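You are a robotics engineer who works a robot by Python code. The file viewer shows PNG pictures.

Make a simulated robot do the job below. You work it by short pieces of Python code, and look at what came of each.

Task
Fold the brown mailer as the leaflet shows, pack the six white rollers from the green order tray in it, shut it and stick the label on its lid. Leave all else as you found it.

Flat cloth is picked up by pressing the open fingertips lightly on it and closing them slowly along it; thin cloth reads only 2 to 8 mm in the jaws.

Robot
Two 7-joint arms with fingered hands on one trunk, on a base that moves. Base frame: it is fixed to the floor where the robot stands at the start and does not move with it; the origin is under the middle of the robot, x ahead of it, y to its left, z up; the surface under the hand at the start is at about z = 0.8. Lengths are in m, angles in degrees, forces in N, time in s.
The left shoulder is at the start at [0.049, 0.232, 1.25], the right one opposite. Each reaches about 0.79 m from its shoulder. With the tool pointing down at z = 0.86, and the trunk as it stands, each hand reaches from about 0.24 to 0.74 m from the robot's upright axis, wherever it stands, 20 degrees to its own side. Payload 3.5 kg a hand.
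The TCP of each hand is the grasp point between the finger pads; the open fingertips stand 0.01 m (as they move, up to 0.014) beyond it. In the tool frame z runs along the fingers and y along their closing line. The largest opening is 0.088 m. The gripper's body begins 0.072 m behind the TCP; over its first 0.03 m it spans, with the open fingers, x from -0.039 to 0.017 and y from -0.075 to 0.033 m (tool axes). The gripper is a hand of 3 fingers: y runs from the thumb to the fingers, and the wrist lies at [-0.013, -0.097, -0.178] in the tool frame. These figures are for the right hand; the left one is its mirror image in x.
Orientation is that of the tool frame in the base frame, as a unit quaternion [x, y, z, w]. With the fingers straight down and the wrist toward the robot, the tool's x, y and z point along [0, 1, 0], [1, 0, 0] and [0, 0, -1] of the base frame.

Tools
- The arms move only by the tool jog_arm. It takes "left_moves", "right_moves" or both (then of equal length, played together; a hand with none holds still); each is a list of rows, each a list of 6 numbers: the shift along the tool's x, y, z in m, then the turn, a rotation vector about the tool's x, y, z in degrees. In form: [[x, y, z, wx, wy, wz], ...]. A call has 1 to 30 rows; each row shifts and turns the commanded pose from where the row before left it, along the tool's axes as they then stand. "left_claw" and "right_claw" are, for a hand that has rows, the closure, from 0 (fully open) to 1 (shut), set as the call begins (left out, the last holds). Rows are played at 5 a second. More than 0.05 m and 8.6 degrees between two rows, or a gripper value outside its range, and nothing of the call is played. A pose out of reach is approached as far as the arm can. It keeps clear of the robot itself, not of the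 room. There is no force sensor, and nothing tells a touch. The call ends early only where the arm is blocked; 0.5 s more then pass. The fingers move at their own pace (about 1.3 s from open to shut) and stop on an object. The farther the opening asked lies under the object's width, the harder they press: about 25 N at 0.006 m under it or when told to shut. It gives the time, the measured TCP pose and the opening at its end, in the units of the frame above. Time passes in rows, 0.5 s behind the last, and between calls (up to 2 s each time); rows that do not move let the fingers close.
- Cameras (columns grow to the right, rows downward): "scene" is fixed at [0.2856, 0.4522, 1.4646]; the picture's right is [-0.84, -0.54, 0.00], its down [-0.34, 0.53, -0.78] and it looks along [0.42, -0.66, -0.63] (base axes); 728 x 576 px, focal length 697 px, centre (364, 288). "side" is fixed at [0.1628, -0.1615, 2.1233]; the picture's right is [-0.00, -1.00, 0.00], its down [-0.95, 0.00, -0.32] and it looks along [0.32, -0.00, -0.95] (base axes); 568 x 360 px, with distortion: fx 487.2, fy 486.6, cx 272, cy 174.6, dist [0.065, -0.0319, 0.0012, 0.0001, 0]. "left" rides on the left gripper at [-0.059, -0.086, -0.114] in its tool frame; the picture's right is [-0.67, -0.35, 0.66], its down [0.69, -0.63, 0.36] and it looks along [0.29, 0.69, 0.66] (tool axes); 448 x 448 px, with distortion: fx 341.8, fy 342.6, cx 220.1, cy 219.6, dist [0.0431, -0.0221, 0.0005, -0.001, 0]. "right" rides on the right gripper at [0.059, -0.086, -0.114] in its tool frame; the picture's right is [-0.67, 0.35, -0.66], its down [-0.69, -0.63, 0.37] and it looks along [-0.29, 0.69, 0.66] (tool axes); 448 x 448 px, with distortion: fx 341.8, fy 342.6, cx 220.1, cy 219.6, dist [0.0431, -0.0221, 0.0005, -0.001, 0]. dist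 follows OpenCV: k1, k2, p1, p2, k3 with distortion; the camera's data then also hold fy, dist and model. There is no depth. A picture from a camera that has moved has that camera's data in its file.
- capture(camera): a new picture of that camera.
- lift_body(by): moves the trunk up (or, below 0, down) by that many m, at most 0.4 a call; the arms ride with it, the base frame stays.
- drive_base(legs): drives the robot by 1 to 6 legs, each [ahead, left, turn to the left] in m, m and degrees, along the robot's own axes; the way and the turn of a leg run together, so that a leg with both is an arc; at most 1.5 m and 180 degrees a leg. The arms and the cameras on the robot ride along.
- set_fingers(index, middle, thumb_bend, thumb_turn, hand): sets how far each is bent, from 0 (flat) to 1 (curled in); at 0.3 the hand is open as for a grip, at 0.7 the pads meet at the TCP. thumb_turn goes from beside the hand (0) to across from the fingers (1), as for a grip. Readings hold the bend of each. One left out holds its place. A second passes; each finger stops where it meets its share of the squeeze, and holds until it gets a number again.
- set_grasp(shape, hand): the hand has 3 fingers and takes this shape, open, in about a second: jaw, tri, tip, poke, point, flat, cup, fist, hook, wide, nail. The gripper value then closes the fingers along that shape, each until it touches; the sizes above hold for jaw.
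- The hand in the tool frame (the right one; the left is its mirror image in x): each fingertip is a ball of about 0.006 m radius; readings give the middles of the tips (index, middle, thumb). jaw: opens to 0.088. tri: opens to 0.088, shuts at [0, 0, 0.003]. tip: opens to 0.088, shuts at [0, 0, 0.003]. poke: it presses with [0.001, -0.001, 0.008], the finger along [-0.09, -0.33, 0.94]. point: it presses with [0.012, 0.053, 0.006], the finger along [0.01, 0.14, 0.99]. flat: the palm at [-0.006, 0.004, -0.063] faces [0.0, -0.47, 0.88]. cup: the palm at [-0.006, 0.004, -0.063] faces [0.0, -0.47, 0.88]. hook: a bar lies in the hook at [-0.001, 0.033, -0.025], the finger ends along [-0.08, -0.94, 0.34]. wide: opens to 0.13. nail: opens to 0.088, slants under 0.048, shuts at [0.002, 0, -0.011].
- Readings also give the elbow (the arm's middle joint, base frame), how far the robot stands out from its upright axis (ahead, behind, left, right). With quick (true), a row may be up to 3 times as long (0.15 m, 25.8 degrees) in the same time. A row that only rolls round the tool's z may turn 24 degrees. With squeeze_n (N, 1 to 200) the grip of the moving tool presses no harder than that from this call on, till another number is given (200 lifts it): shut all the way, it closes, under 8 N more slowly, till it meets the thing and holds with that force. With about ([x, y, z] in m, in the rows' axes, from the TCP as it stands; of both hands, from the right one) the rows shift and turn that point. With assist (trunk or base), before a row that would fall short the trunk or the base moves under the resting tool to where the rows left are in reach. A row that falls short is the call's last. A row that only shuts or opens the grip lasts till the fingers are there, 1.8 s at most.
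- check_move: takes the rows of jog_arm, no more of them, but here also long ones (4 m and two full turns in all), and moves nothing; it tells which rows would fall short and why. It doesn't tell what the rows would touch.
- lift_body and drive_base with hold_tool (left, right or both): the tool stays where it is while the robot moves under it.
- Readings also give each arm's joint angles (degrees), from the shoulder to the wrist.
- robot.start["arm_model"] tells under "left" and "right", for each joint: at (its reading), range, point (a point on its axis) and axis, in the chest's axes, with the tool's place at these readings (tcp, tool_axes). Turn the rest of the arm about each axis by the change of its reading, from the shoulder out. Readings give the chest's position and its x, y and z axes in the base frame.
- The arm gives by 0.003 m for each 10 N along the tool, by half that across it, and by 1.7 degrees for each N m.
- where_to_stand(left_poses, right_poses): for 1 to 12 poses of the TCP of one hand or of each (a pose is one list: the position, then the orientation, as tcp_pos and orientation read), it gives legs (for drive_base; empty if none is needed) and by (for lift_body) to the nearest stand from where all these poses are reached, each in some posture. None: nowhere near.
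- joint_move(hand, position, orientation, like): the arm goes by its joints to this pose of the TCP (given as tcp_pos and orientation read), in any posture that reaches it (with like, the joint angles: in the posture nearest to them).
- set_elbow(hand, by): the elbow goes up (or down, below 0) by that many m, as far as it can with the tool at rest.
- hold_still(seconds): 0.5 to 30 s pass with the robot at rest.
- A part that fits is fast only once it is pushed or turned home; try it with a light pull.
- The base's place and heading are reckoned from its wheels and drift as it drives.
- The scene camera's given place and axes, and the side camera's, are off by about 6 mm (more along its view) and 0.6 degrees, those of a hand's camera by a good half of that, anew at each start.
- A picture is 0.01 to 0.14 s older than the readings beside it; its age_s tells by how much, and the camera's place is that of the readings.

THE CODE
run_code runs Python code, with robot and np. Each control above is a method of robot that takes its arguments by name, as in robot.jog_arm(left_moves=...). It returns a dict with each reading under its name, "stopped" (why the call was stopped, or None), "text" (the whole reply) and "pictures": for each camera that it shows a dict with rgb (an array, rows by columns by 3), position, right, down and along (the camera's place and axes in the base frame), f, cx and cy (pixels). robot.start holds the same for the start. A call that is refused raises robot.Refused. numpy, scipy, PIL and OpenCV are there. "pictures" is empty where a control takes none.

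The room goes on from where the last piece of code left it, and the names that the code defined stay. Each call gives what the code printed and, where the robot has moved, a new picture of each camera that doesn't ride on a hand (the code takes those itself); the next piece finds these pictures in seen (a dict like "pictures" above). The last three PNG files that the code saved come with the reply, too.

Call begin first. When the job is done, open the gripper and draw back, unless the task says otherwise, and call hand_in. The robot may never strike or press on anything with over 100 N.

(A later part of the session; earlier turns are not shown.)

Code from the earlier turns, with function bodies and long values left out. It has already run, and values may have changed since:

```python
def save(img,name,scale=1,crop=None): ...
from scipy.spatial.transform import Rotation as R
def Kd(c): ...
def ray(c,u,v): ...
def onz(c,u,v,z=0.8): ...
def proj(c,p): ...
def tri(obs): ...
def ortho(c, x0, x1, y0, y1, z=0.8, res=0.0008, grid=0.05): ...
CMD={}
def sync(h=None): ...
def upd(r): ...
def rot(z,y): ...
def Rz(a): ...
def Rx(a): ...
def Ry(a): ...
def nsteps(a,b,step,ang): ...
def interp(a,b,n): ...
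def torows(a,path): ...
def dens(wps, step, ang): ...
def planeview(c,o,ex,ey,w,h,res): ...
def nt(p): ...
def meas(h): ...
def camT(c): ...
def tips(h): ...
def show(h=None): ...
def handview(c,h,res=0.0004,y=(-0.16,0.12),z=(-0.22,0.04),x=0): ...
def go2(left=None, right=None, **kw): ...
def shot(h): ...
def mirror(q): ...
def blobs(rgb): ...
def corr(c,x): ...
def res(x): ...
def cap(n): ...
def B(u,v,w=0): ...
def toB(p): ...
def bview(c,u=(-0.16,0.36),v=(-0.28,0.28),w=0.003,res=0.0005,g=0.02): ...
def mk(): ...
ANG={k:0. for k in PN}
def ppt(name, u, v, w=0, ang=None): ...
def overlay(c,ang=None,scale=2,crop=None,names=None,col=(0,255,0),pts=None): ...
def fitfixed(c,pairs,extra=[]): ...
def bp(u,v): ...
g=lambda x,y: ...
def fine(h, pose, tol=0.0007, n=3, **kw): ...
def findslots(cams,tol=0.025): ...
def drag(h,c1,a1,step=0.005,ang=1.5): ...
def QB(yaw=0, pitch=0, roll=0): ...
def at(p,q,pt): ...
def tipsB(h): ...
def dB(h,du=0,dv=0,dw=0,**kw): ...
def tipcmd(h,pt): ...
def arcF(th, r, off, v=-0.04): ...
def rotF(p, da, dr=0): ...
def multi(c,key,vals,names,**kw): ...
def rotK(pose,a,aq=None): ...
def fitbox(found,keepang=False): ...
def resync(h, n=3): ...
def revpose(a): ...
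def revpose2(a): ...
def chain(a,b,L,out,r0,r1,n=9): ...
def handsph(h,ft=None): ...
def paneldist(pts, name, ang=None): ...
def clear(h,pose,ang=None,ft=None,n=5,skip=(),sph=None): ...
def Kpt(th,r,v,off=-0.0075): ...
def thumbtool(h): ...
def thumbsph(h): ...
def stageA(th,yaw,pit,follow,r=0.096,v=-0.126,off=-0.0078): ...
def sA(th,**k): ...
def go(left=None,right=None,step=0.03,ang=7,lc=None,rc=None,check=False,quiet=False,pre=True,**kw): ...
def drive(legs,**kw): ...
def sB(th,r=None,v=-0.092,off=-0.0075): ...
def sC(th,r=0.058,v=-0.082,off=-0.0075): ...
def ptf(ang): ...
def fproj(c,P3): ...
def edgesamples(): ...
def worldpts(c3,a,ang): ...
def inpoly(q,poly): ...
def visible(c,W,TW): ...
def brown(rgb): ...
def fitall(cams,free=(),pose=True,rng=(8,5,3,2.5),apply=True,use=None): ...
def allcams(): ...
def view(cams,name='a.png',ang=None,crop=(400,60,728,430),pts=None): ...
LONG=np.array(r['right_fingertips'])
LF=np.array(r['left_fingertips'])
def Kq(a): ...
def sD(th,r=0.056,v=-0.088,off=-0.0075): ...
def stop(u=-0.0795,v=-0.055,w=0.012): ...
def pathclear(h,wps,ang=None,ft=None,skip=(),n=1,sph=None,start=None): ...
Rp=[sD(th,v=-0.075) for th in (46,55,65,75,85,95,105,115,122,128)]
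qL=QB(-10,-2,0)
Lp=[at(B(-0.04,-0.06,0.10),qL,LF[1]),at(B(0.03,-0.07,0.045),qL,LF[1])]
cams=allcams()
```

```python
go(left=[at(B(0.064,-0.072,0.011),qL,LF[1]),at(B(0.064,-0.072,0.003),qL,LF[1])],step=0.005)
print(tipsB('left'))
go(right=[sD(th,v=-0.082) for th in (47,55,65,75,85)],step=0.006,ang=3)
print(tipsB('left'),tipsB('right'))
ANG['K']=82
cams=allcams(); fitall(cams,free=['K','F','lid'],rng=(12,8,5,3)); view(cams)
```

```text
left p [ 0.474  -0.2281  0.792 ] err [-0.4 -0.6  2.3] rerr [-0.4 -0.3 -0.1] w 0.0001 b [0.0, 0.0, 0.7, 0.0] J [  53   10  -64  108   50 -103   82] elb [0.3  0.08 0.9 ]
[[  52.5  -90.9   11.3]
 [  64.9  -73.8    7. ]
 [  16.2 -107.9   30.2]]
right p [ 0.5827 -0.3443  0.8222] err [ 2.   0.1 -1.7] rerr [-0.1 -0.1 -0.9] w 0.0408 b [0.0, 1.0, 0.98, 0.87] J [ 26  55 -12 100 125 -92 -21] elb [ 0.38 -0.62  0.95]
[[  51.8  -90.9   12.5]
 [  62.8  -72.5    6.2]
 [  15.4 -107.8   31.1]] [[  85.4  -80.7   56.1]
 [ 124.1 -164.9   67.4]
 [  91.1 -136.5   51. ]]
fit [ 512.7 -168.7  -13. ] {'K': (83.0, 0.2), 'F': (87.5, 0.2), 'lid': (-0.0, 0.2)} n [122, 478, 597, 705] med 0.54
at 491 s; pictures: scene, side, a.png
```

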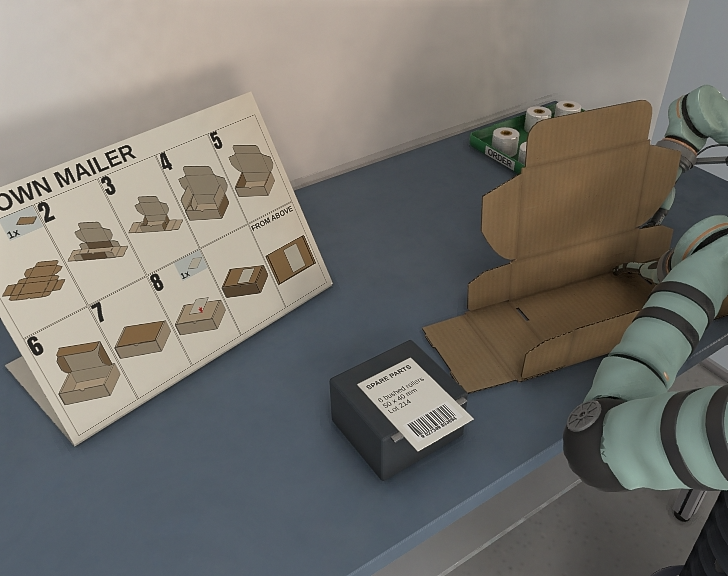

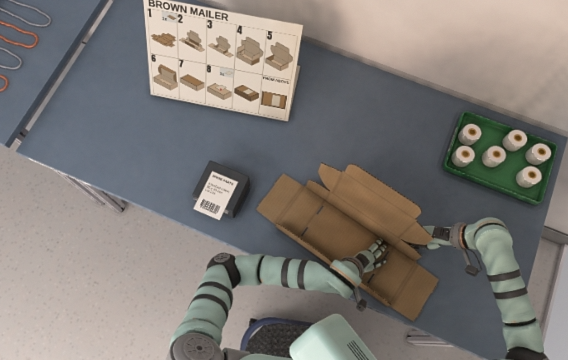

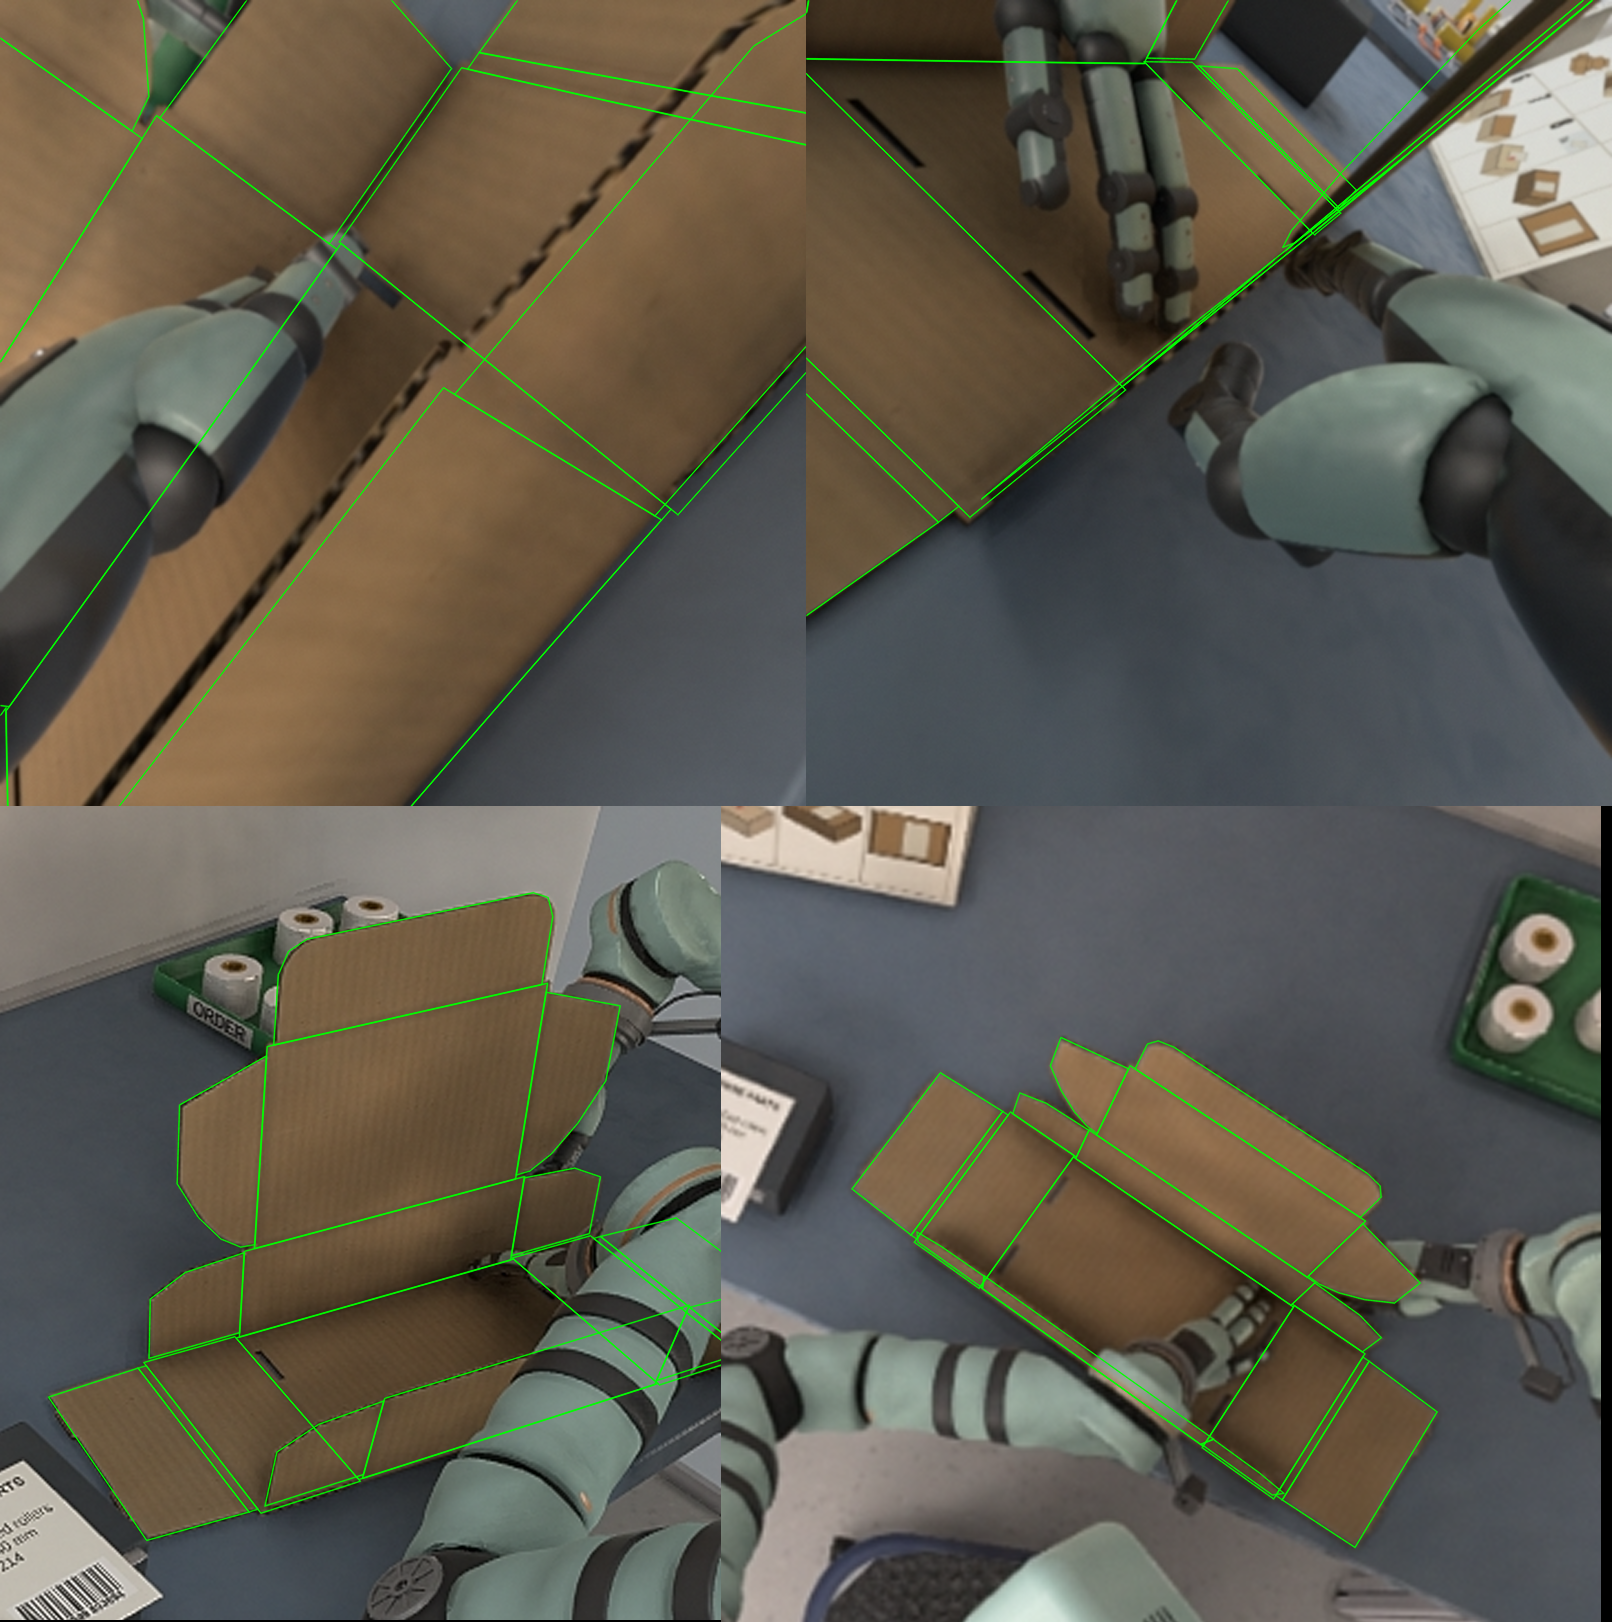

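```python
def Ltip(th): return at(B(0.0715-0.0013-0.006/np.tan(np.radians((180-th)/2))+0.001,-0.072,0.003),qL,LF[1])
ths=(92,100,108,116)
go(left=[Ltip(t) for t in ths],right=[sD(th,v=-0.082) for th in ths],step=0.006,ang=3)
print(tipsB('left'),tipsB('right'))
ANG['K']=113
cams=allcams(); fitall(cams,free=['K','F','lid'],rng=(12,8,5,3)); view(cams)
```

```text
left p [ 0.471  -0.2294  0.7929] err [ 0.7 -2.5  3.2] rerr [-0.5 -0.5 -0.3] w 0.0001 b [0.0, 0.01, 0.7, 0.0] J [  53   11  -65  109   50 -104   83] elb [0.31 0.09 0.9 ]
right p [ 0.5539 -0.3411  0.8358] err [0.4 0.2 1.6] rerr [ 0.2 -0.1 -0.6] w 0.0385 b [0.01, 1.0, 0.98, 0.87] J [ 18  57  -9 120 104 -85 -13] elb [ 0.35 -0.64  0.95]
[[  51.4  -92.8   12.5]
 [  62.4  -76.     7. ]
 [  15.1 -109.8   31.3]] [[  53.5  -83.1   54.6]
 [  83.6 -165.    84.8]
 [  57.7 -137.2   58.1]]
fit [ 512.1 -169.7  -13.5] {'K': (111.6, 0.1), 'F': (86.7, 0.2), 'lid': (4.1, 0.2)} n [141, 338, 643, 584] med 0.6
at 493 s; pictures: scene, side, a.png
```

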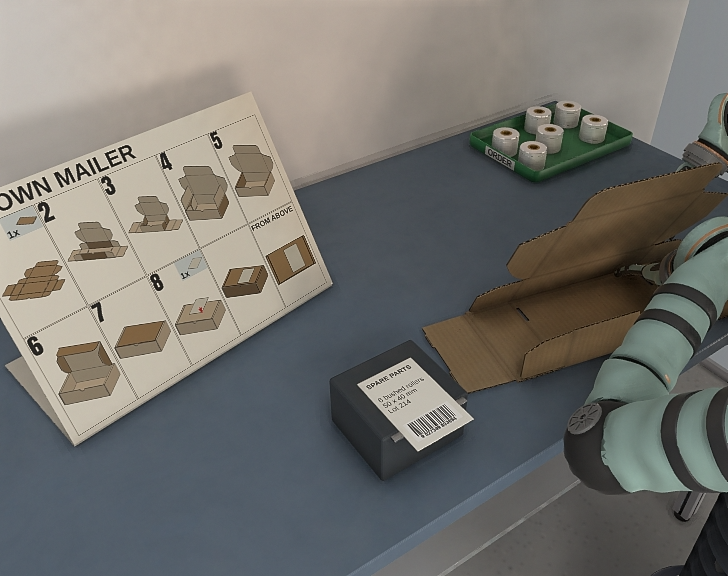

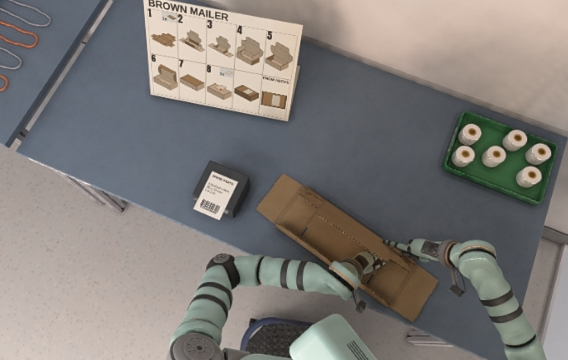

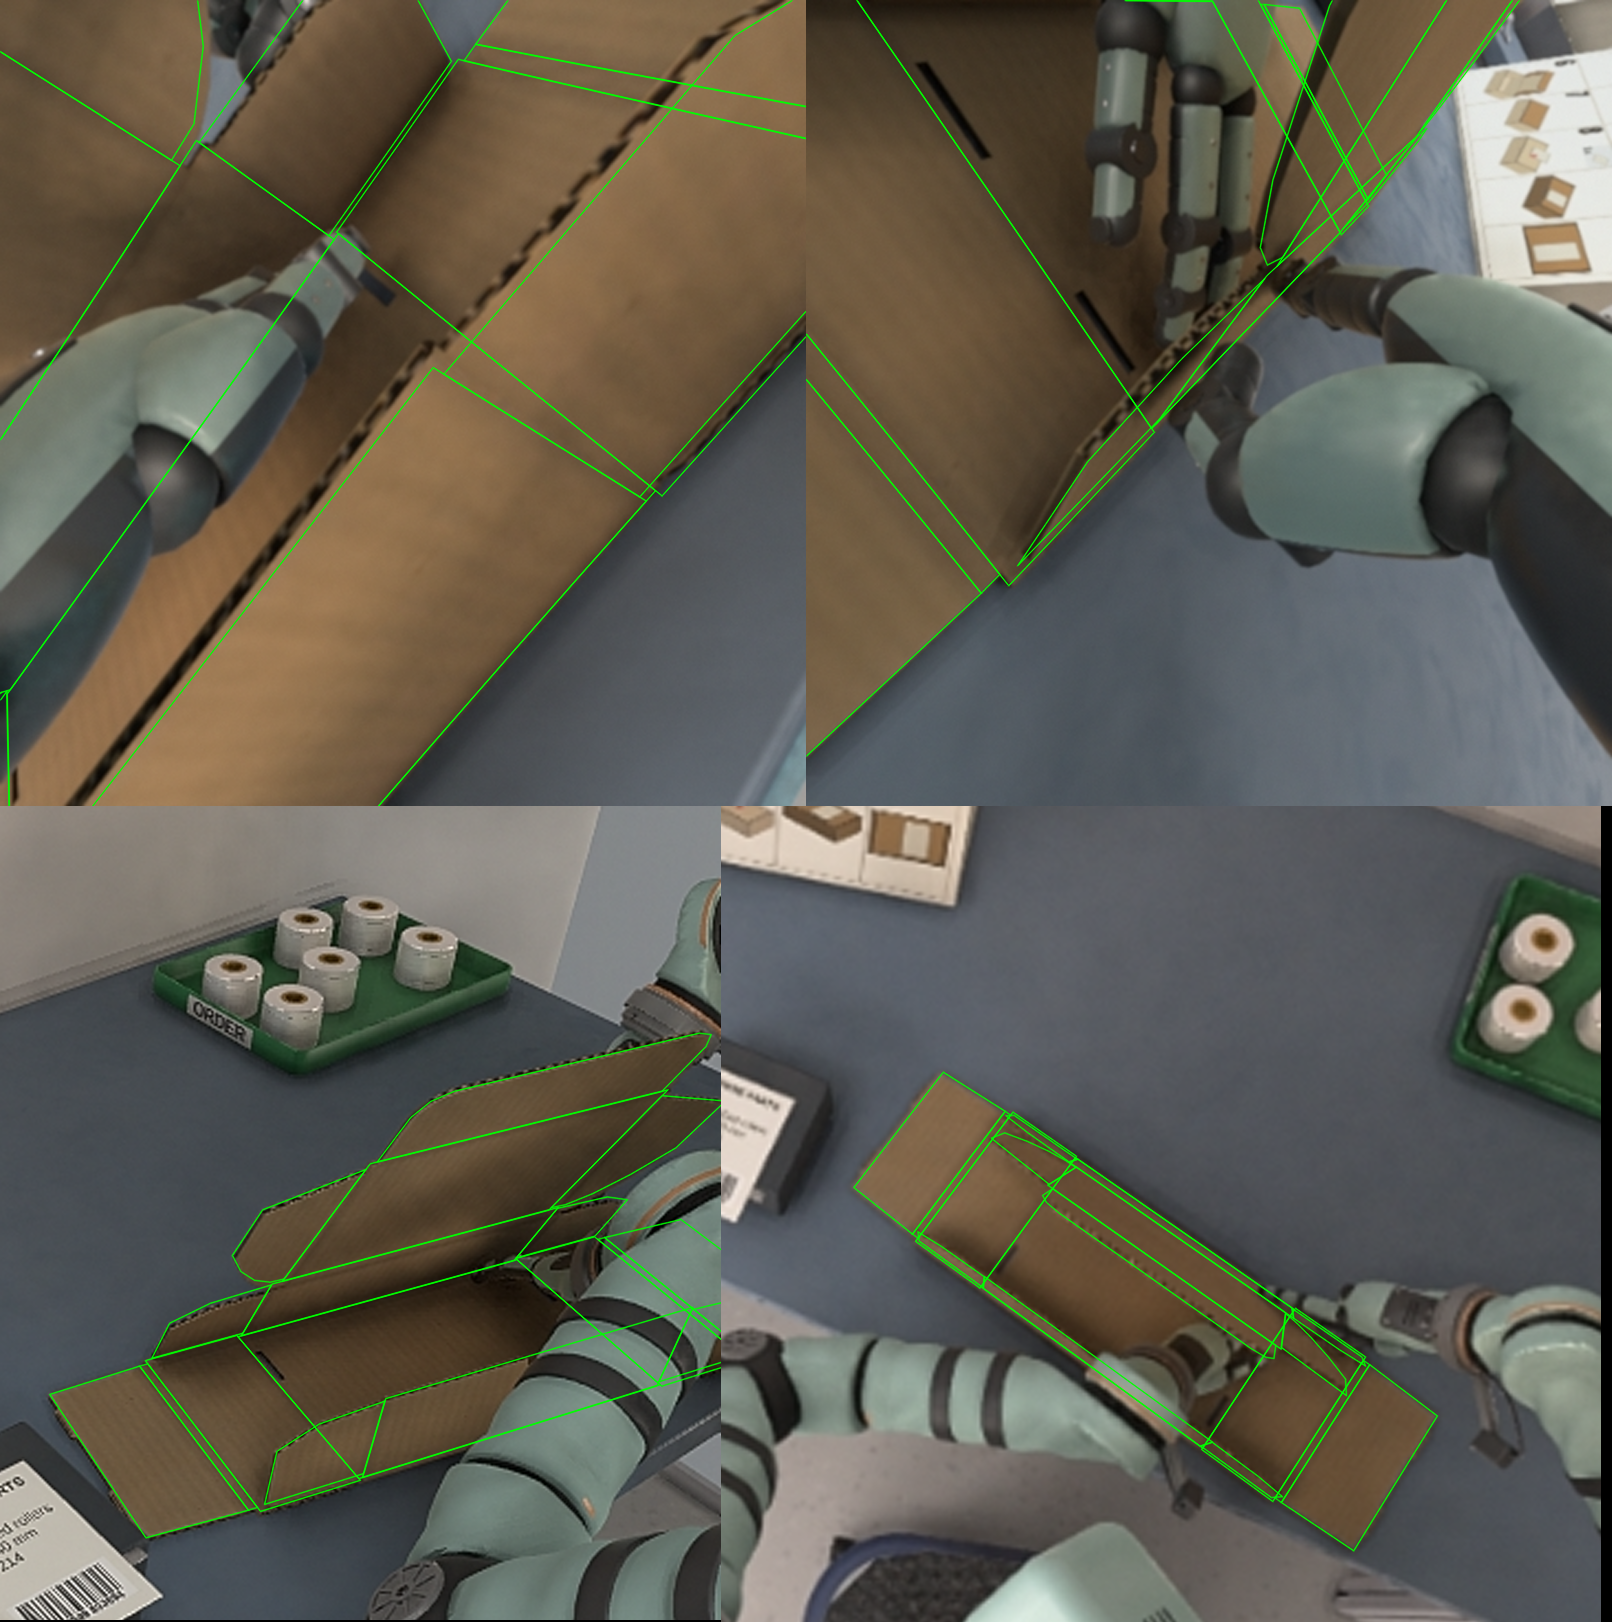

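```python
ths=(120,125,131)
go(left=[Ltip(t-3) for t in ths],right=[sD(th,v=-0.082) for th in ths],step=0.005,ang=3)
print(tipsB('left'),tipsB('right'))
ANG['K']=126;ANG['lid']=2
cams=allcams(); fitall(cams,free=['K','F','lid'],rng=(12,8,5,3)); view(cams)
```

```text
left p [ 0.4658 -0.2299  0.7935] err [-0.5 -2.2  3.8] rerr [-0.6 -0.5 -0.1] w 0.0001 b [0.0, 0.0, 0.7, 0.0] J [  52   11  -65  110   50 -105   83] elb [0.3  0.08 0.9 ]
right p [ 0.5396 -0.3402  0.8336] err [0.5 0.5 0.5] rerr [ 0.3  0.4 -0.9] w 0.0425 b [0.0, 1.0, 0.98, 0.87] J [ 14  57  -9 128  92 -83  -9] elb [ 0.33 -0.65  0.95]
[[  47.8  -92.6   13.3]
 [  57.7  -73.7    6.7]
 [  11.7 -110.    32. ]] [[  40.2  -78.4   51.7]
 [  65.5 -164.1   83. ]
 [  43.6 -136.6   52.7]]
fit [ 511.2 -168.   -13.9] {'K': (124.2, 0.1), 'F': (86.8, 0.2), 'lid': (2.1, 0.2)} n [152, 249, 631, 561] med 0.6
at 494 s; pictures: scene, side, a.png
```

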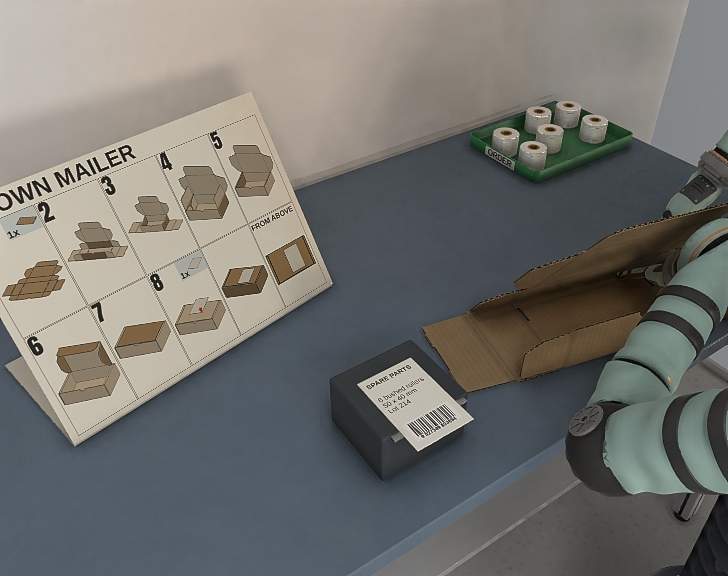

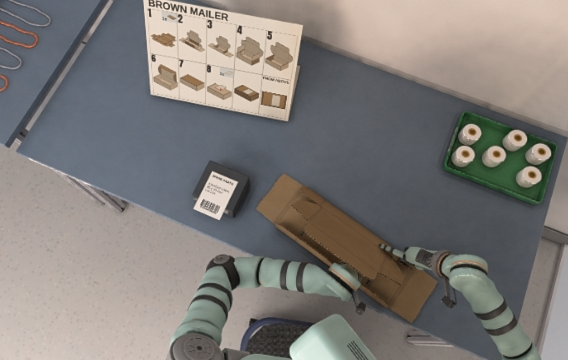

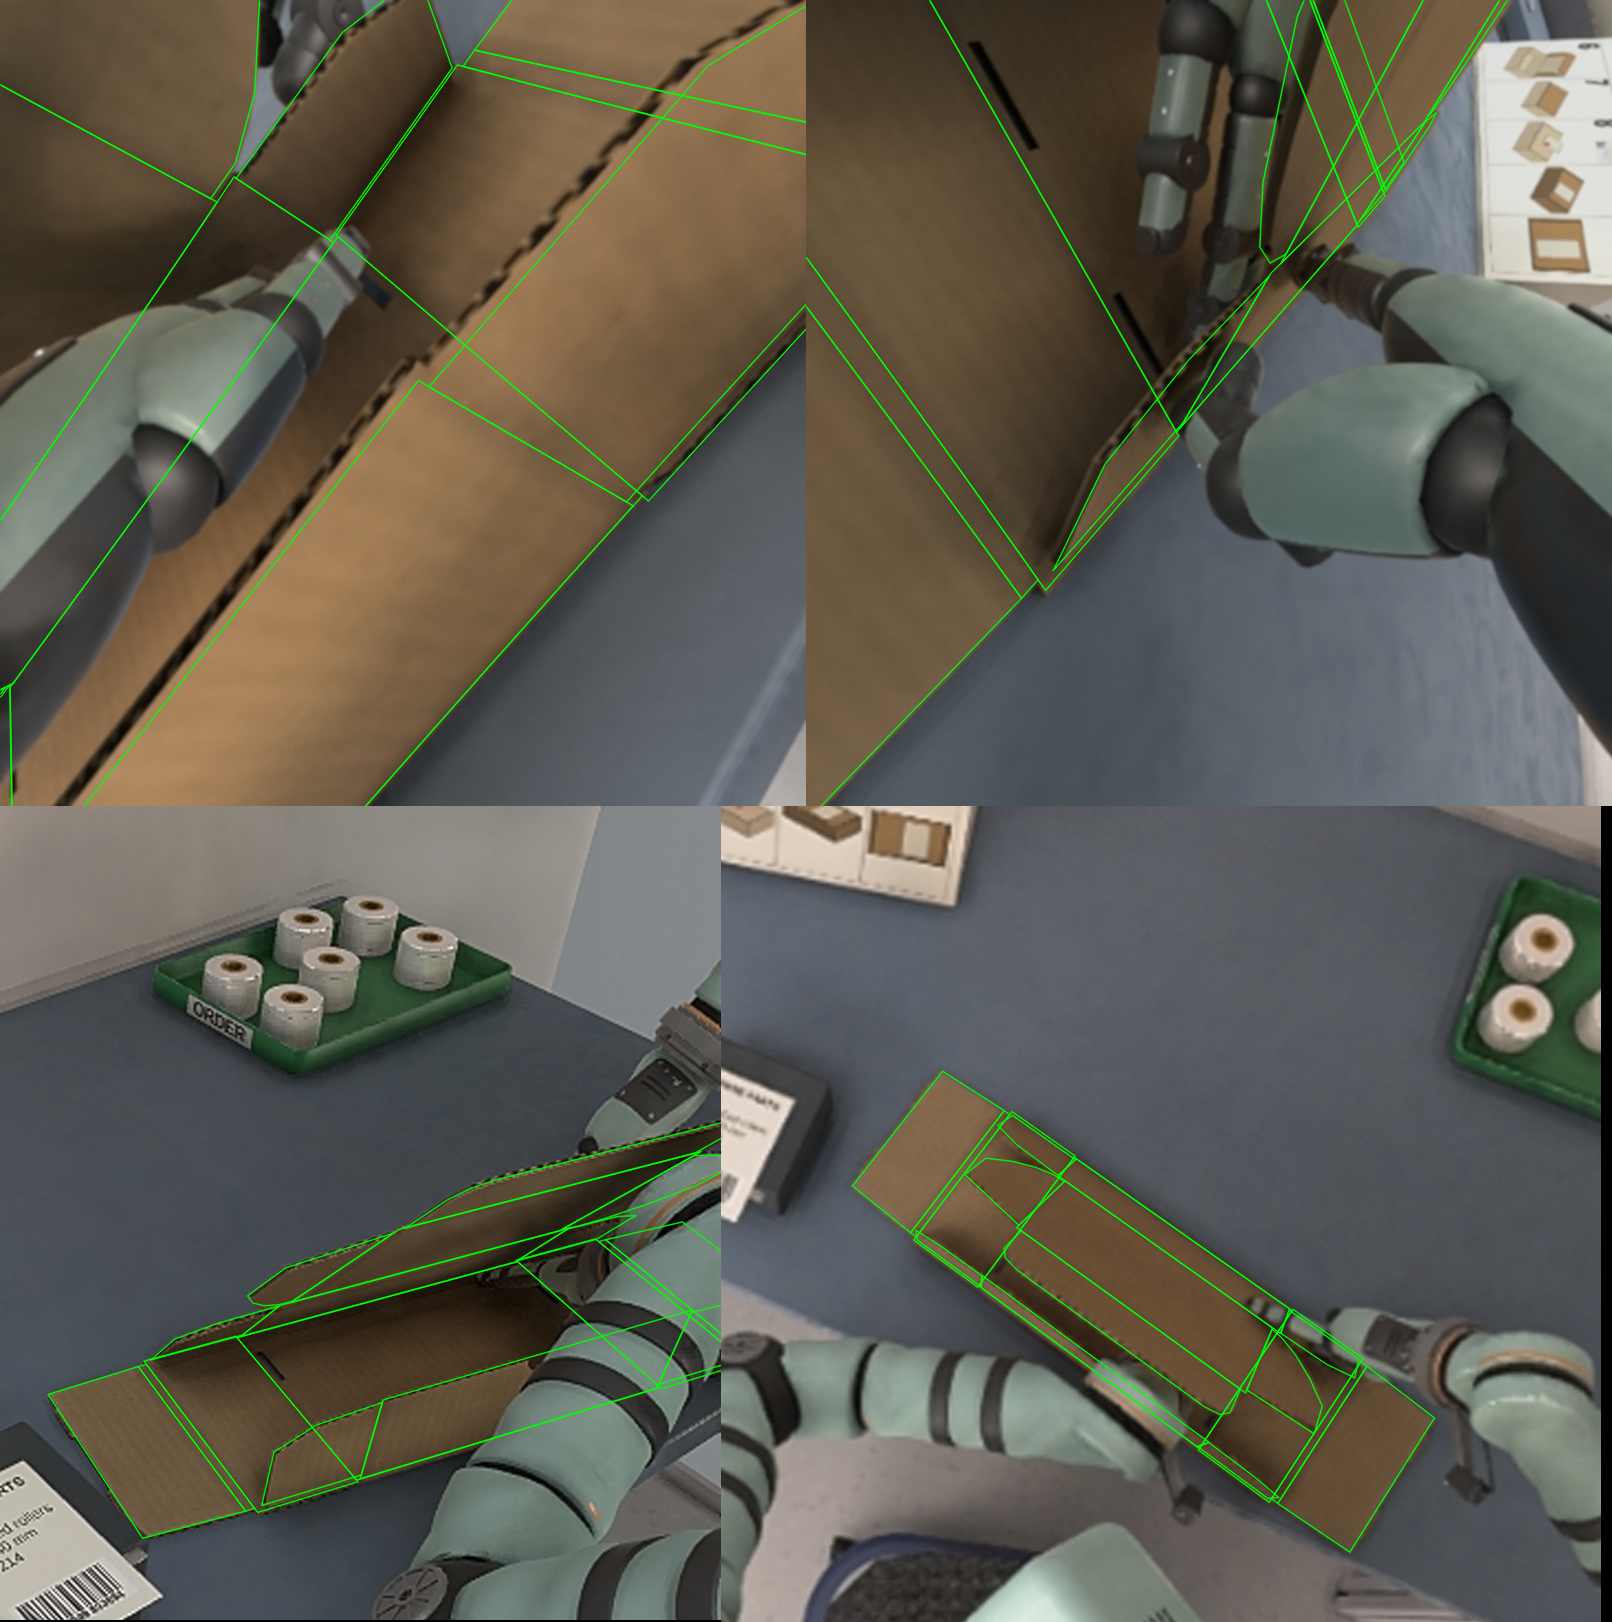

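```python
go(right=[sD(th,v=-0.082) for th in (134,137)],step=0.005,ang=3)
ANG['K']=128;ANG['lid']=-2
cams=allcams(); fitall(cams,free=['K','F','lid'],rng=(8,5,3))
go(right=[sD(th,v=-0.082) for th in (130,120,110,100,90,80,72)],step=0.008,ang=4)
ANG['K']=87;ANG['lid']=0
cams=allcams(); fitall(cams,free=['K','F','lid'],rng=(12,8,5,3)); view(cams)
```

```text
right p [ 0.5344 -0.3378  0.8314] err [1.8 0.2 1.8] rerr [ 0.7 -0.  -0.7] w 0.0435 b [0.0, 1.0, 0.98, 0.88] J [ 13  56  -9 129  91 -83  -8] elb [ 0.33 -0.65  0.95]
fit [ 513.5 -167.   -15.6] {'K': (128.3, 0.1), 'F': (86.7, 0.2), 'lid': (0.0, 0.2)} n [149, 253, 612, 554] med 0.58
right p [ 0.5818 -0.3441  0.8146] err [-0.3  2.   0.4] rerr [-0.  -0.1 -0.1] w 0.0411 b [0.0, 1.0, 0.98, 0.87] J [ 27  54 -14  92 133 -94 -24] elb [ 0.38 -0.61  0.95]
fit [ 514.1 -167.9  -15.7] {'K': (88.1, 0.2), 'F': (86.9, 0.3), 'lid': (0.7, 0.2)} n [131, 337, 618, 694] med 0.54
at 499 s; pictures: scene, side, a.png
```

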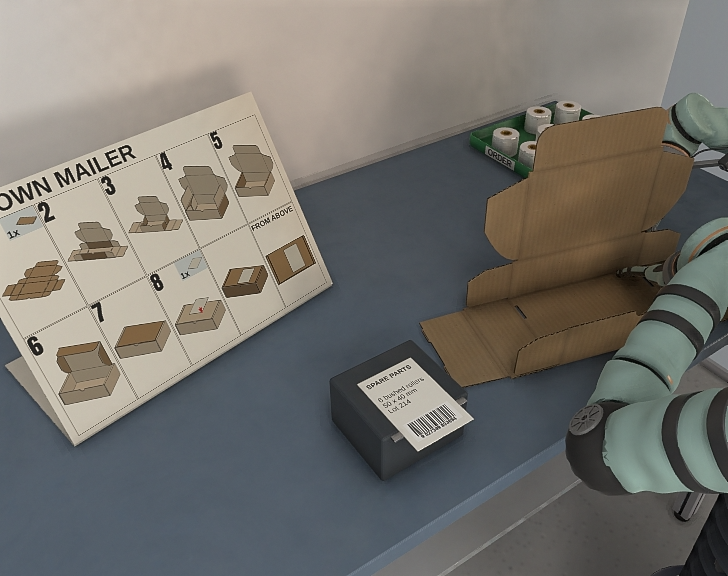

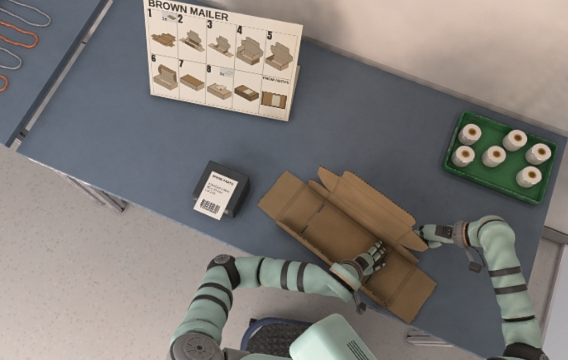

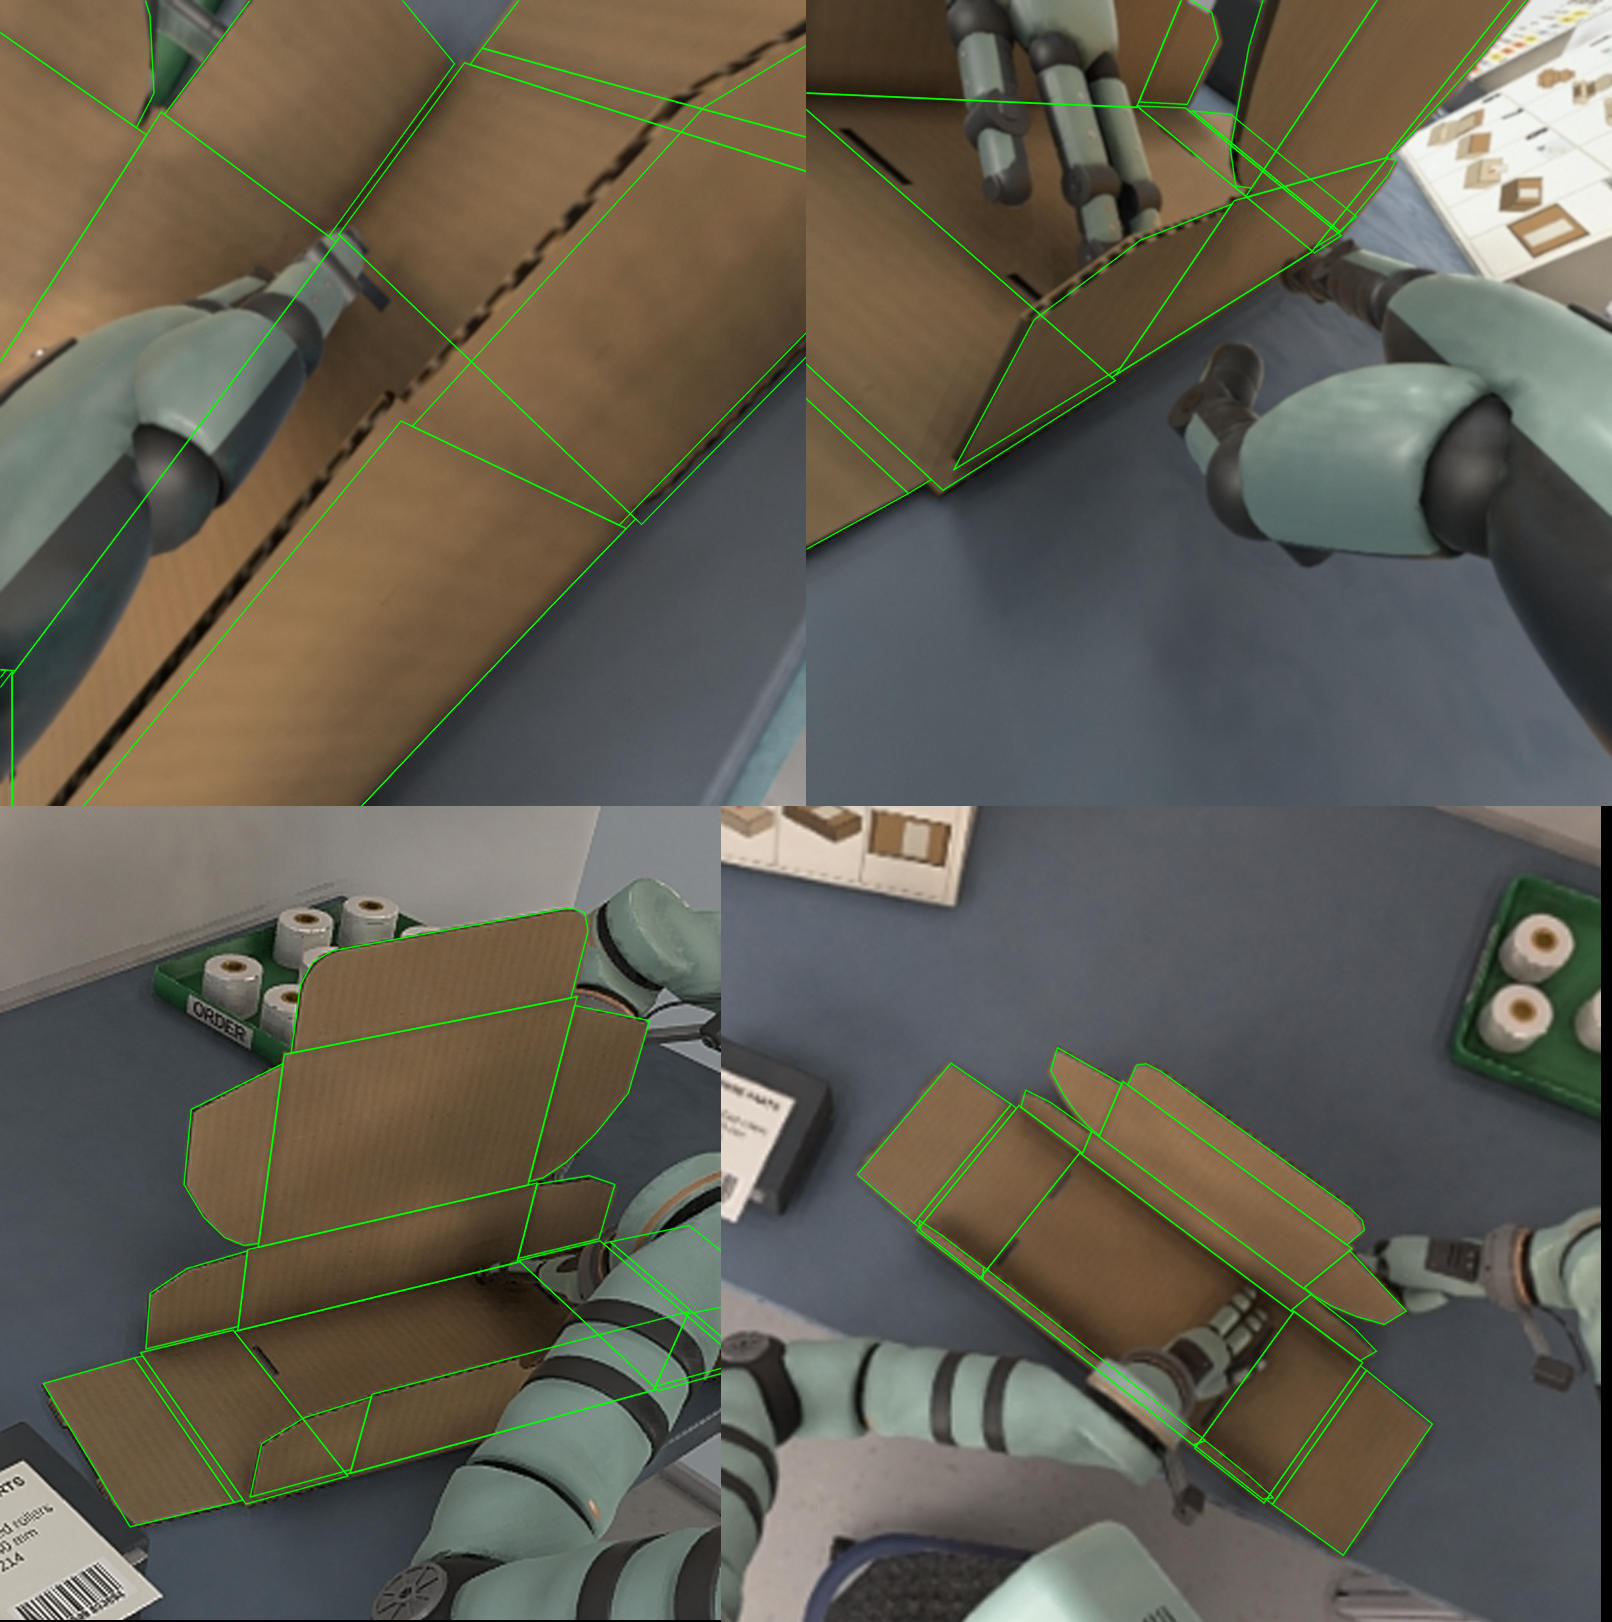

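```python
Lp=[at(B(0.055,-0.072,0.02),qL,LF[1]),at(B(0.02,-0.06,0.06),qL,LF[1]),at(B(-0.0,-0.03,0.12),QB(-20,-5),LF[1]),(B(-0.04,0.02,0.13),QB(-35,0))]
print(pathclear('left',Lp,n=2))
go(left=Lp)
r=upd(robot.set_grasp(shape='jaw',hand='left')); r=upd(robot.hold_still(seconds=1.0))
JAWL=np.array(r['left_fingertips']); print(JAWL)
for yaw in (-20,-35,-50,-70):
    print(yaw,clear('left',(B(0.0,0.02,0.012),QB(yaw)),n=5))
def earpt(name,phi,r=0.056,w=0.028,off=0.0075):
    # ball centre on the outer face of an ear; r from its hinge, w above the wall's crease
    su=1 if name[1]=='K' else -1; sv=1 if name[2]=='L' else -1
    return B(*ppt(name,su*(71.5+w*1000),sv*(110+r*1000),-off*1000,{name:phi}))
for yaw,pit in ((105,-20),(115,-20),(105,-10),(115,-10),(110,0)):
    print(yaw,pit,[(phi,clear('right',at(earpt('eKR',phi),QB(yaw,pit),LONG[0]),ang={'eKR':phi},n=2)) for phi in (0,45,90,133)])
```

```text
[[(-1.5, 'floor', 'middle'), (1.3, 'table', 'middle')], [(14.0, 'F', 'thumb'), (16.6, 'K', 'middle')], [(33.6, 'F', 'thumb'), (43.4, 'eFR', 'thumb')], [(29.5, 'lid', 'middle'), (53.8, 'tuck', 'middle')]]
left p [ 0.4823 -0.1383  0.9323] err [ 1.3 -0.4  2.3] rerr [-0.3 -0.   0. ] w 0.0001 b [0.0, 0.0, 0.7, 0.0] J [  56   20  -35  121   90 -116   51] elb [0.32 0.14 0.93]
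[[-0.005   0.0501  0.002 ]
 [ 0.0086  0.0502  0.003 ]
 [-0.0002 -0.0501  0.0016]]
-20 [(0.0, 'floor', 'middle'), (2.8, 'table', 'middle'), (8.3, 'K', 'middle'), (15.6, 'F', 'thumb'), (16.8, 'lid', 'middle')]
-35 [(0.0, 'floor', 'middle'), (2.8, 'table', 'middle'), (13.1, 'K', 'middle'), (20.3, 'F', 'thumb'), (20.6, 'lid', 'middle')]
-50 [(0.0, 'floor', 'middle'), (2.8, 'table', 'middle'), (21.4, 'K', 'middle'), (27.4, 'F', 'thumb'), (27.5, 'lid', 'middle')]
-70 [(0.0, 'floor', 'middle'), (2.8, 'table', 'middle'), (37.0, 'K', 'middle'), (38.7, 'oL', 'thumb'), (39.9, 'F', 'thumb')]
105 -20 [(0, [(-2.4, 'eKR', 'index'), (20.4, 'oR', 'index')]), (45, [(-0.9, 'eKR', 'index'), (21.4, 'oR', 'index')]), (90, [(0.9, 'eKR', 'index'), (2.8, 'dR', 'flange')]), (133, [(-15.6, 'dR', 'palm'), (2.1, 'eKR', 'index')])]
115 -20 [(0, [(-2.0, 'eKR', 'index'), (20.5, 'oR', 'index')]), (45, [(-0.5, 'eKR', 'index'), (21.4, 'oR', 'index')]), (90, [(-4.7, 'dR', 'flange'), (1.2, 'eKR', 'index')]), (133, [(-12.8, 'dR', 'flange'), (-0.4, 'eKR', 'middle')])]
105 -10 [(0, [(-2.1, 'eKR', 'index'), (20.4, 'oR', 'index')]), (45, [(-0.9, 'eKR', 'index'), (21.3, 'oR', 'index')]), (90, [(0.8, 'eKR', 'index'), (18.7, 'dR', 'palm')]), (133, [(-9.8, 'dR', 'flange'), (2.1, 'eKR', 'index')])]
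115 -10 [(0, [(-2.0, 'eKR', 'index'), (20.4, 'oR', 'index')]), (45, [(-0.5, 'eKR', 'index'), (21.3, 'oR', 'index')]), (90, [(1.2, 'eKR', 'index'), (10.0, 'dR', 'palm')]), (133, [(-9.6, 'dR', 'palm'), (-0.7, 'eKR', 'middle')])]
110 0 [(0, [(-2.1, 'eKR', 'index'), (20.4, 'oR', 'index')]), (45, [(-0.8, 'eKR', 'index'), (21.3, 'oR', 'index')]), (90, [(1.0, 'eKR', 'index'), (22.0, 'oR', 'index')]), (133, [(-6.2, 'dR', 'palm'), (2.1, 'eKR', 'index')])]
at 503 s; pictures: scene, side
```

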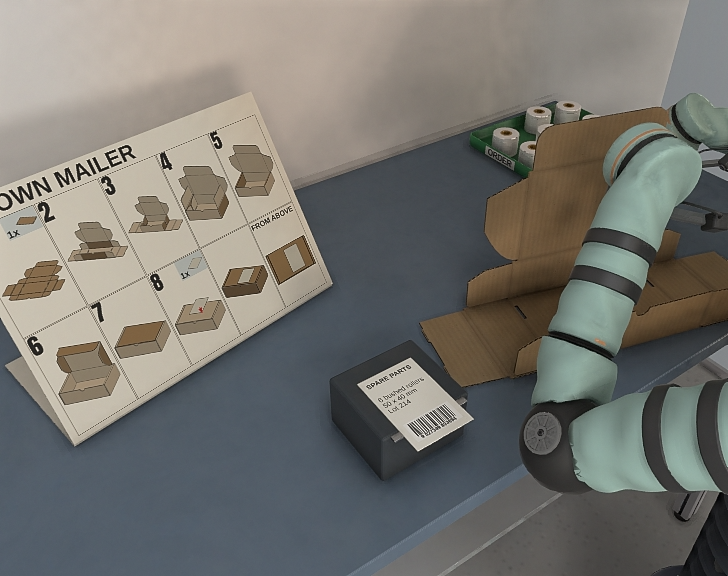

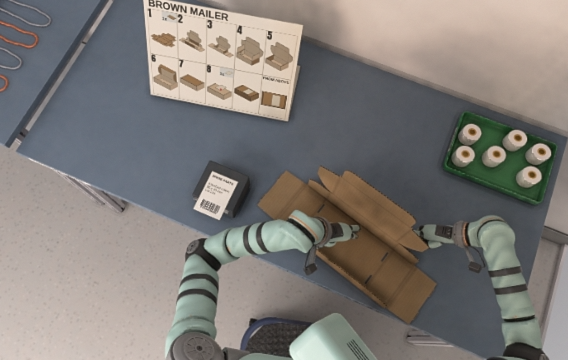

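```python
def earpose(name,phi,pit=0,r=0.056,w=0.028,tip=None):
    sv=1 if name[2]=='L' else -1
    if name[1]=='K': yaw=np.interp(phi,[0,45,90,133],[112,100,88,82])
    else: yaw=np.interp(phi,[0,45,90,133],[62,68,78,86])
    if tip is None: tip=LONG[0]*[-sv,1,1]
    return at(earpt(name,phi,r,w),QB(-sv*yaw,pit),tip)
for phi in (-12,0,20,45,70,90,110,125,138):
    print(phi,clear('right',earpose('eKR',phi),ang={'eKR':max(phi,0)},n=3))
for phi in (-12,0,20,45,70,90,110,125,138):
    print(phi,clear('right',earpose('eFR',phi),ang={'eFR':max(phi,0),'eKR':90},n=3))
go(left=(B(0.0,0.03,0.03),QB(-45)),lc=0); resync('left')
go(left=(B(0.0,0.03,0.005),QB(-45)),step=0.006)
pre=[at(Kpt(72,0.056,-0.12,-0.012),Kq(-15)*QB(108,6),LONG[0]),earpose('eKR',-14)]
print(pathclear('right',pre,n=2))
print(go(right=pre+[earpose('eKR',p) for p in (0,20,45,70,90,110,125,138)],check=True))
```

```text
-12 [(9.4, 'eKR', 'index'), (22.4, 'table', 'index'), (24.1, 'oR', 'index')]
0 [(-2.0, 'eKR', 'index'), (20.4, 'oR', 'index'), (22.7, 'table', 'index')]
20 [(-1.7, 'eKR', 'index'), (20.6, 'oR', 'index'), (23.4, 'table', 'index')]
45 [(-1.1, 'eKR', 'index'), (21.3, 'oR', 'index'), (24.1, 'table', 'index')]
70 [(-0.5, 'eKR', 'index'), (21.8, 'oR', 'index'), (24.6, 'table', 'index')]
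90 [(0.1, 'eKR', 'index'), (22.0, 'oR', 'index'), (22.4, 'floor', 'index')]
110 [(0.8, 'eKR', 'index'), (22.0, 'floor', 'index'), (24.8, 'table', 'index')]
125 [(1.3, 'eKR', 'index'), (21.8, 'floor', 'index'), (24.6, 'table', 'index')]
138 [(1.6, 'eKR', 'index'), (20.5, 'dR', 'palm'), (21.6, 'floor', 'index')]
-12 [(13.6, 'eFR', 'index'), (22.0, 'table', 'index'), (26.5, 'oR', 'index')]
0 [(2.1, 'eFR', 'index'), (21.4, 'oR', 'index'), (22.6, 'table', 'index')]
20 [(1.8, 'eFR', 'index'), (20.8, 'oR', 'index'), (23.6, 'table', 'index')]
45 [(1.1, 'eFR', 'index'), (22.0, 'oR', 'index'), (24.8, 'table', 'index')]
70 [(0.3, 'eFR', 'index'), (22.8, 'oR', 'index'), (25.6, 'table', 'index')]
90 [(-0.3, 'eFR', 'index'), (17.4, 'eKR', 'index'), (23.1, 'oR', 'index')]
110 [(-0.9, 'eFR', 'index'), (19.3, 'eKR', 'index'), (23.1, 'floor', 'index')]
125 [(-1.3, 'eFR', 'index'), (18.4, 'eKR', 'middle'), (22.8, 'floor', 'index')]
138 [(-1.7, 'eFR', 'index'), (16.2, 'eKR', 'middle'), (22.5, 'floor', 'index')]
left p [ 0.5222 -0.1361  0.8325] err [0.  2.9 2.5] rerr [ 0.1  0.1 -0.1] w 0.0876 b [0.3, 0.3, 0.3, 0.97] J [  46   14  -34  104   80 -102   16] elb [0.28 0.12 0.89]
left p [ 0.5214 -0.1411  0.8101] err [-0.8 -2.1  5.1] rerr [-1.  -0.8  0.1] w 0.0867 b [0.3, 0.3, 0.3, 0.97] J [ 43  13 -34 102  75 -97  10] elb [0.27 0.11 0.88]
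[[(13.5, 'K', 'index'), (17.8, 'lid', 'index')], [(11.3, 'eKR', 'index'), (22.3, 'table', 'index')]]
15 rows: every row is in reach
True
at 507 s; pictures: scene, side
```

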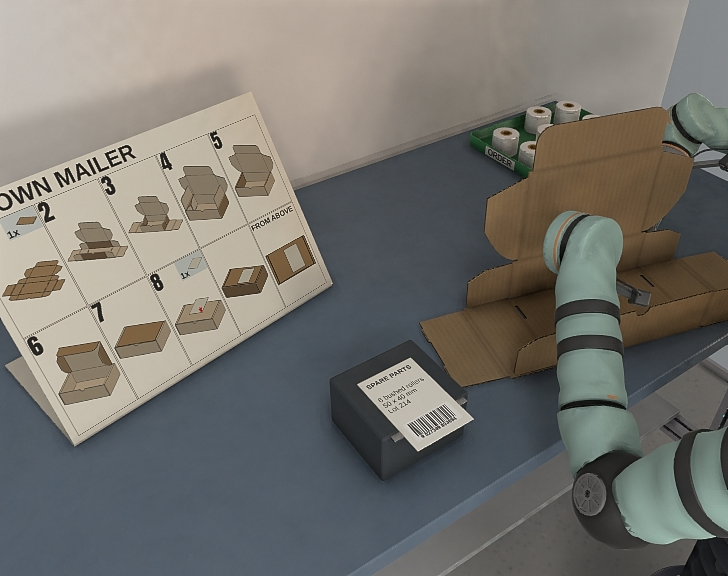

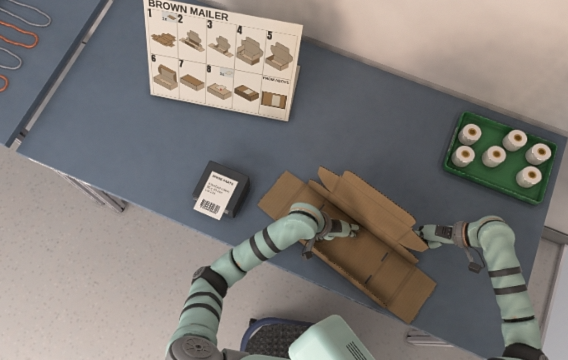

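```python
go(right=pre,step=0.015); resync('right')
cams=allcams(); fitall(cams,free=['K','F','lid'])
go(right=[earpose('eKR',p,r=0.053) for p in (-5,10,25,40,55,70,85,100)],step=0.008,ang=4)
ANG['eKR']=97
cams=allcams(); fitall(cams,free=['K','F','lid','eKR'],rng=(10,6,4,3)); view(cams)
```

```text
right p [ 0.5774 -0.4263  0.8079] err [ 0.6  2.5 -0.3] rerr [ 0.1  0.  -0.1] w 0.0402 b [0.0, 1.0, 0.98, 0.87] J [ 16  60  -5 102 123 -96 -35] elb [ 0.34 -0.66  0.97]
fit [ 513.9 -166.5  -16. ] {'K': (88.6, 0.2), 'F': (86.5, 0.2), 'lid': (-0.0, 0.2)} n [163, 280, 687, 699] med 0.43
right p [ 0.4829 -0.3553  0.8117] err [-0.2 -0.8  1.5] rerr [ 0.  -0.1  0.3] w 0.0383 b [0.02, 1.0, 0.98, 0.87] J [  1  55  -4 134  89 -81   5] elb [ 0.28 -0.67  0.94]
fit [ 514.  -166.4  -15.7] {'K': (83.3, 0.2), 'F': (86.3, 0.2), 'lid': (-0.8, 0.2), 'eKR': (97.6, 0.3)} n [185, 248, 664, 704] med 0.43
at 517 s; pictures: scene, side, a.png
```

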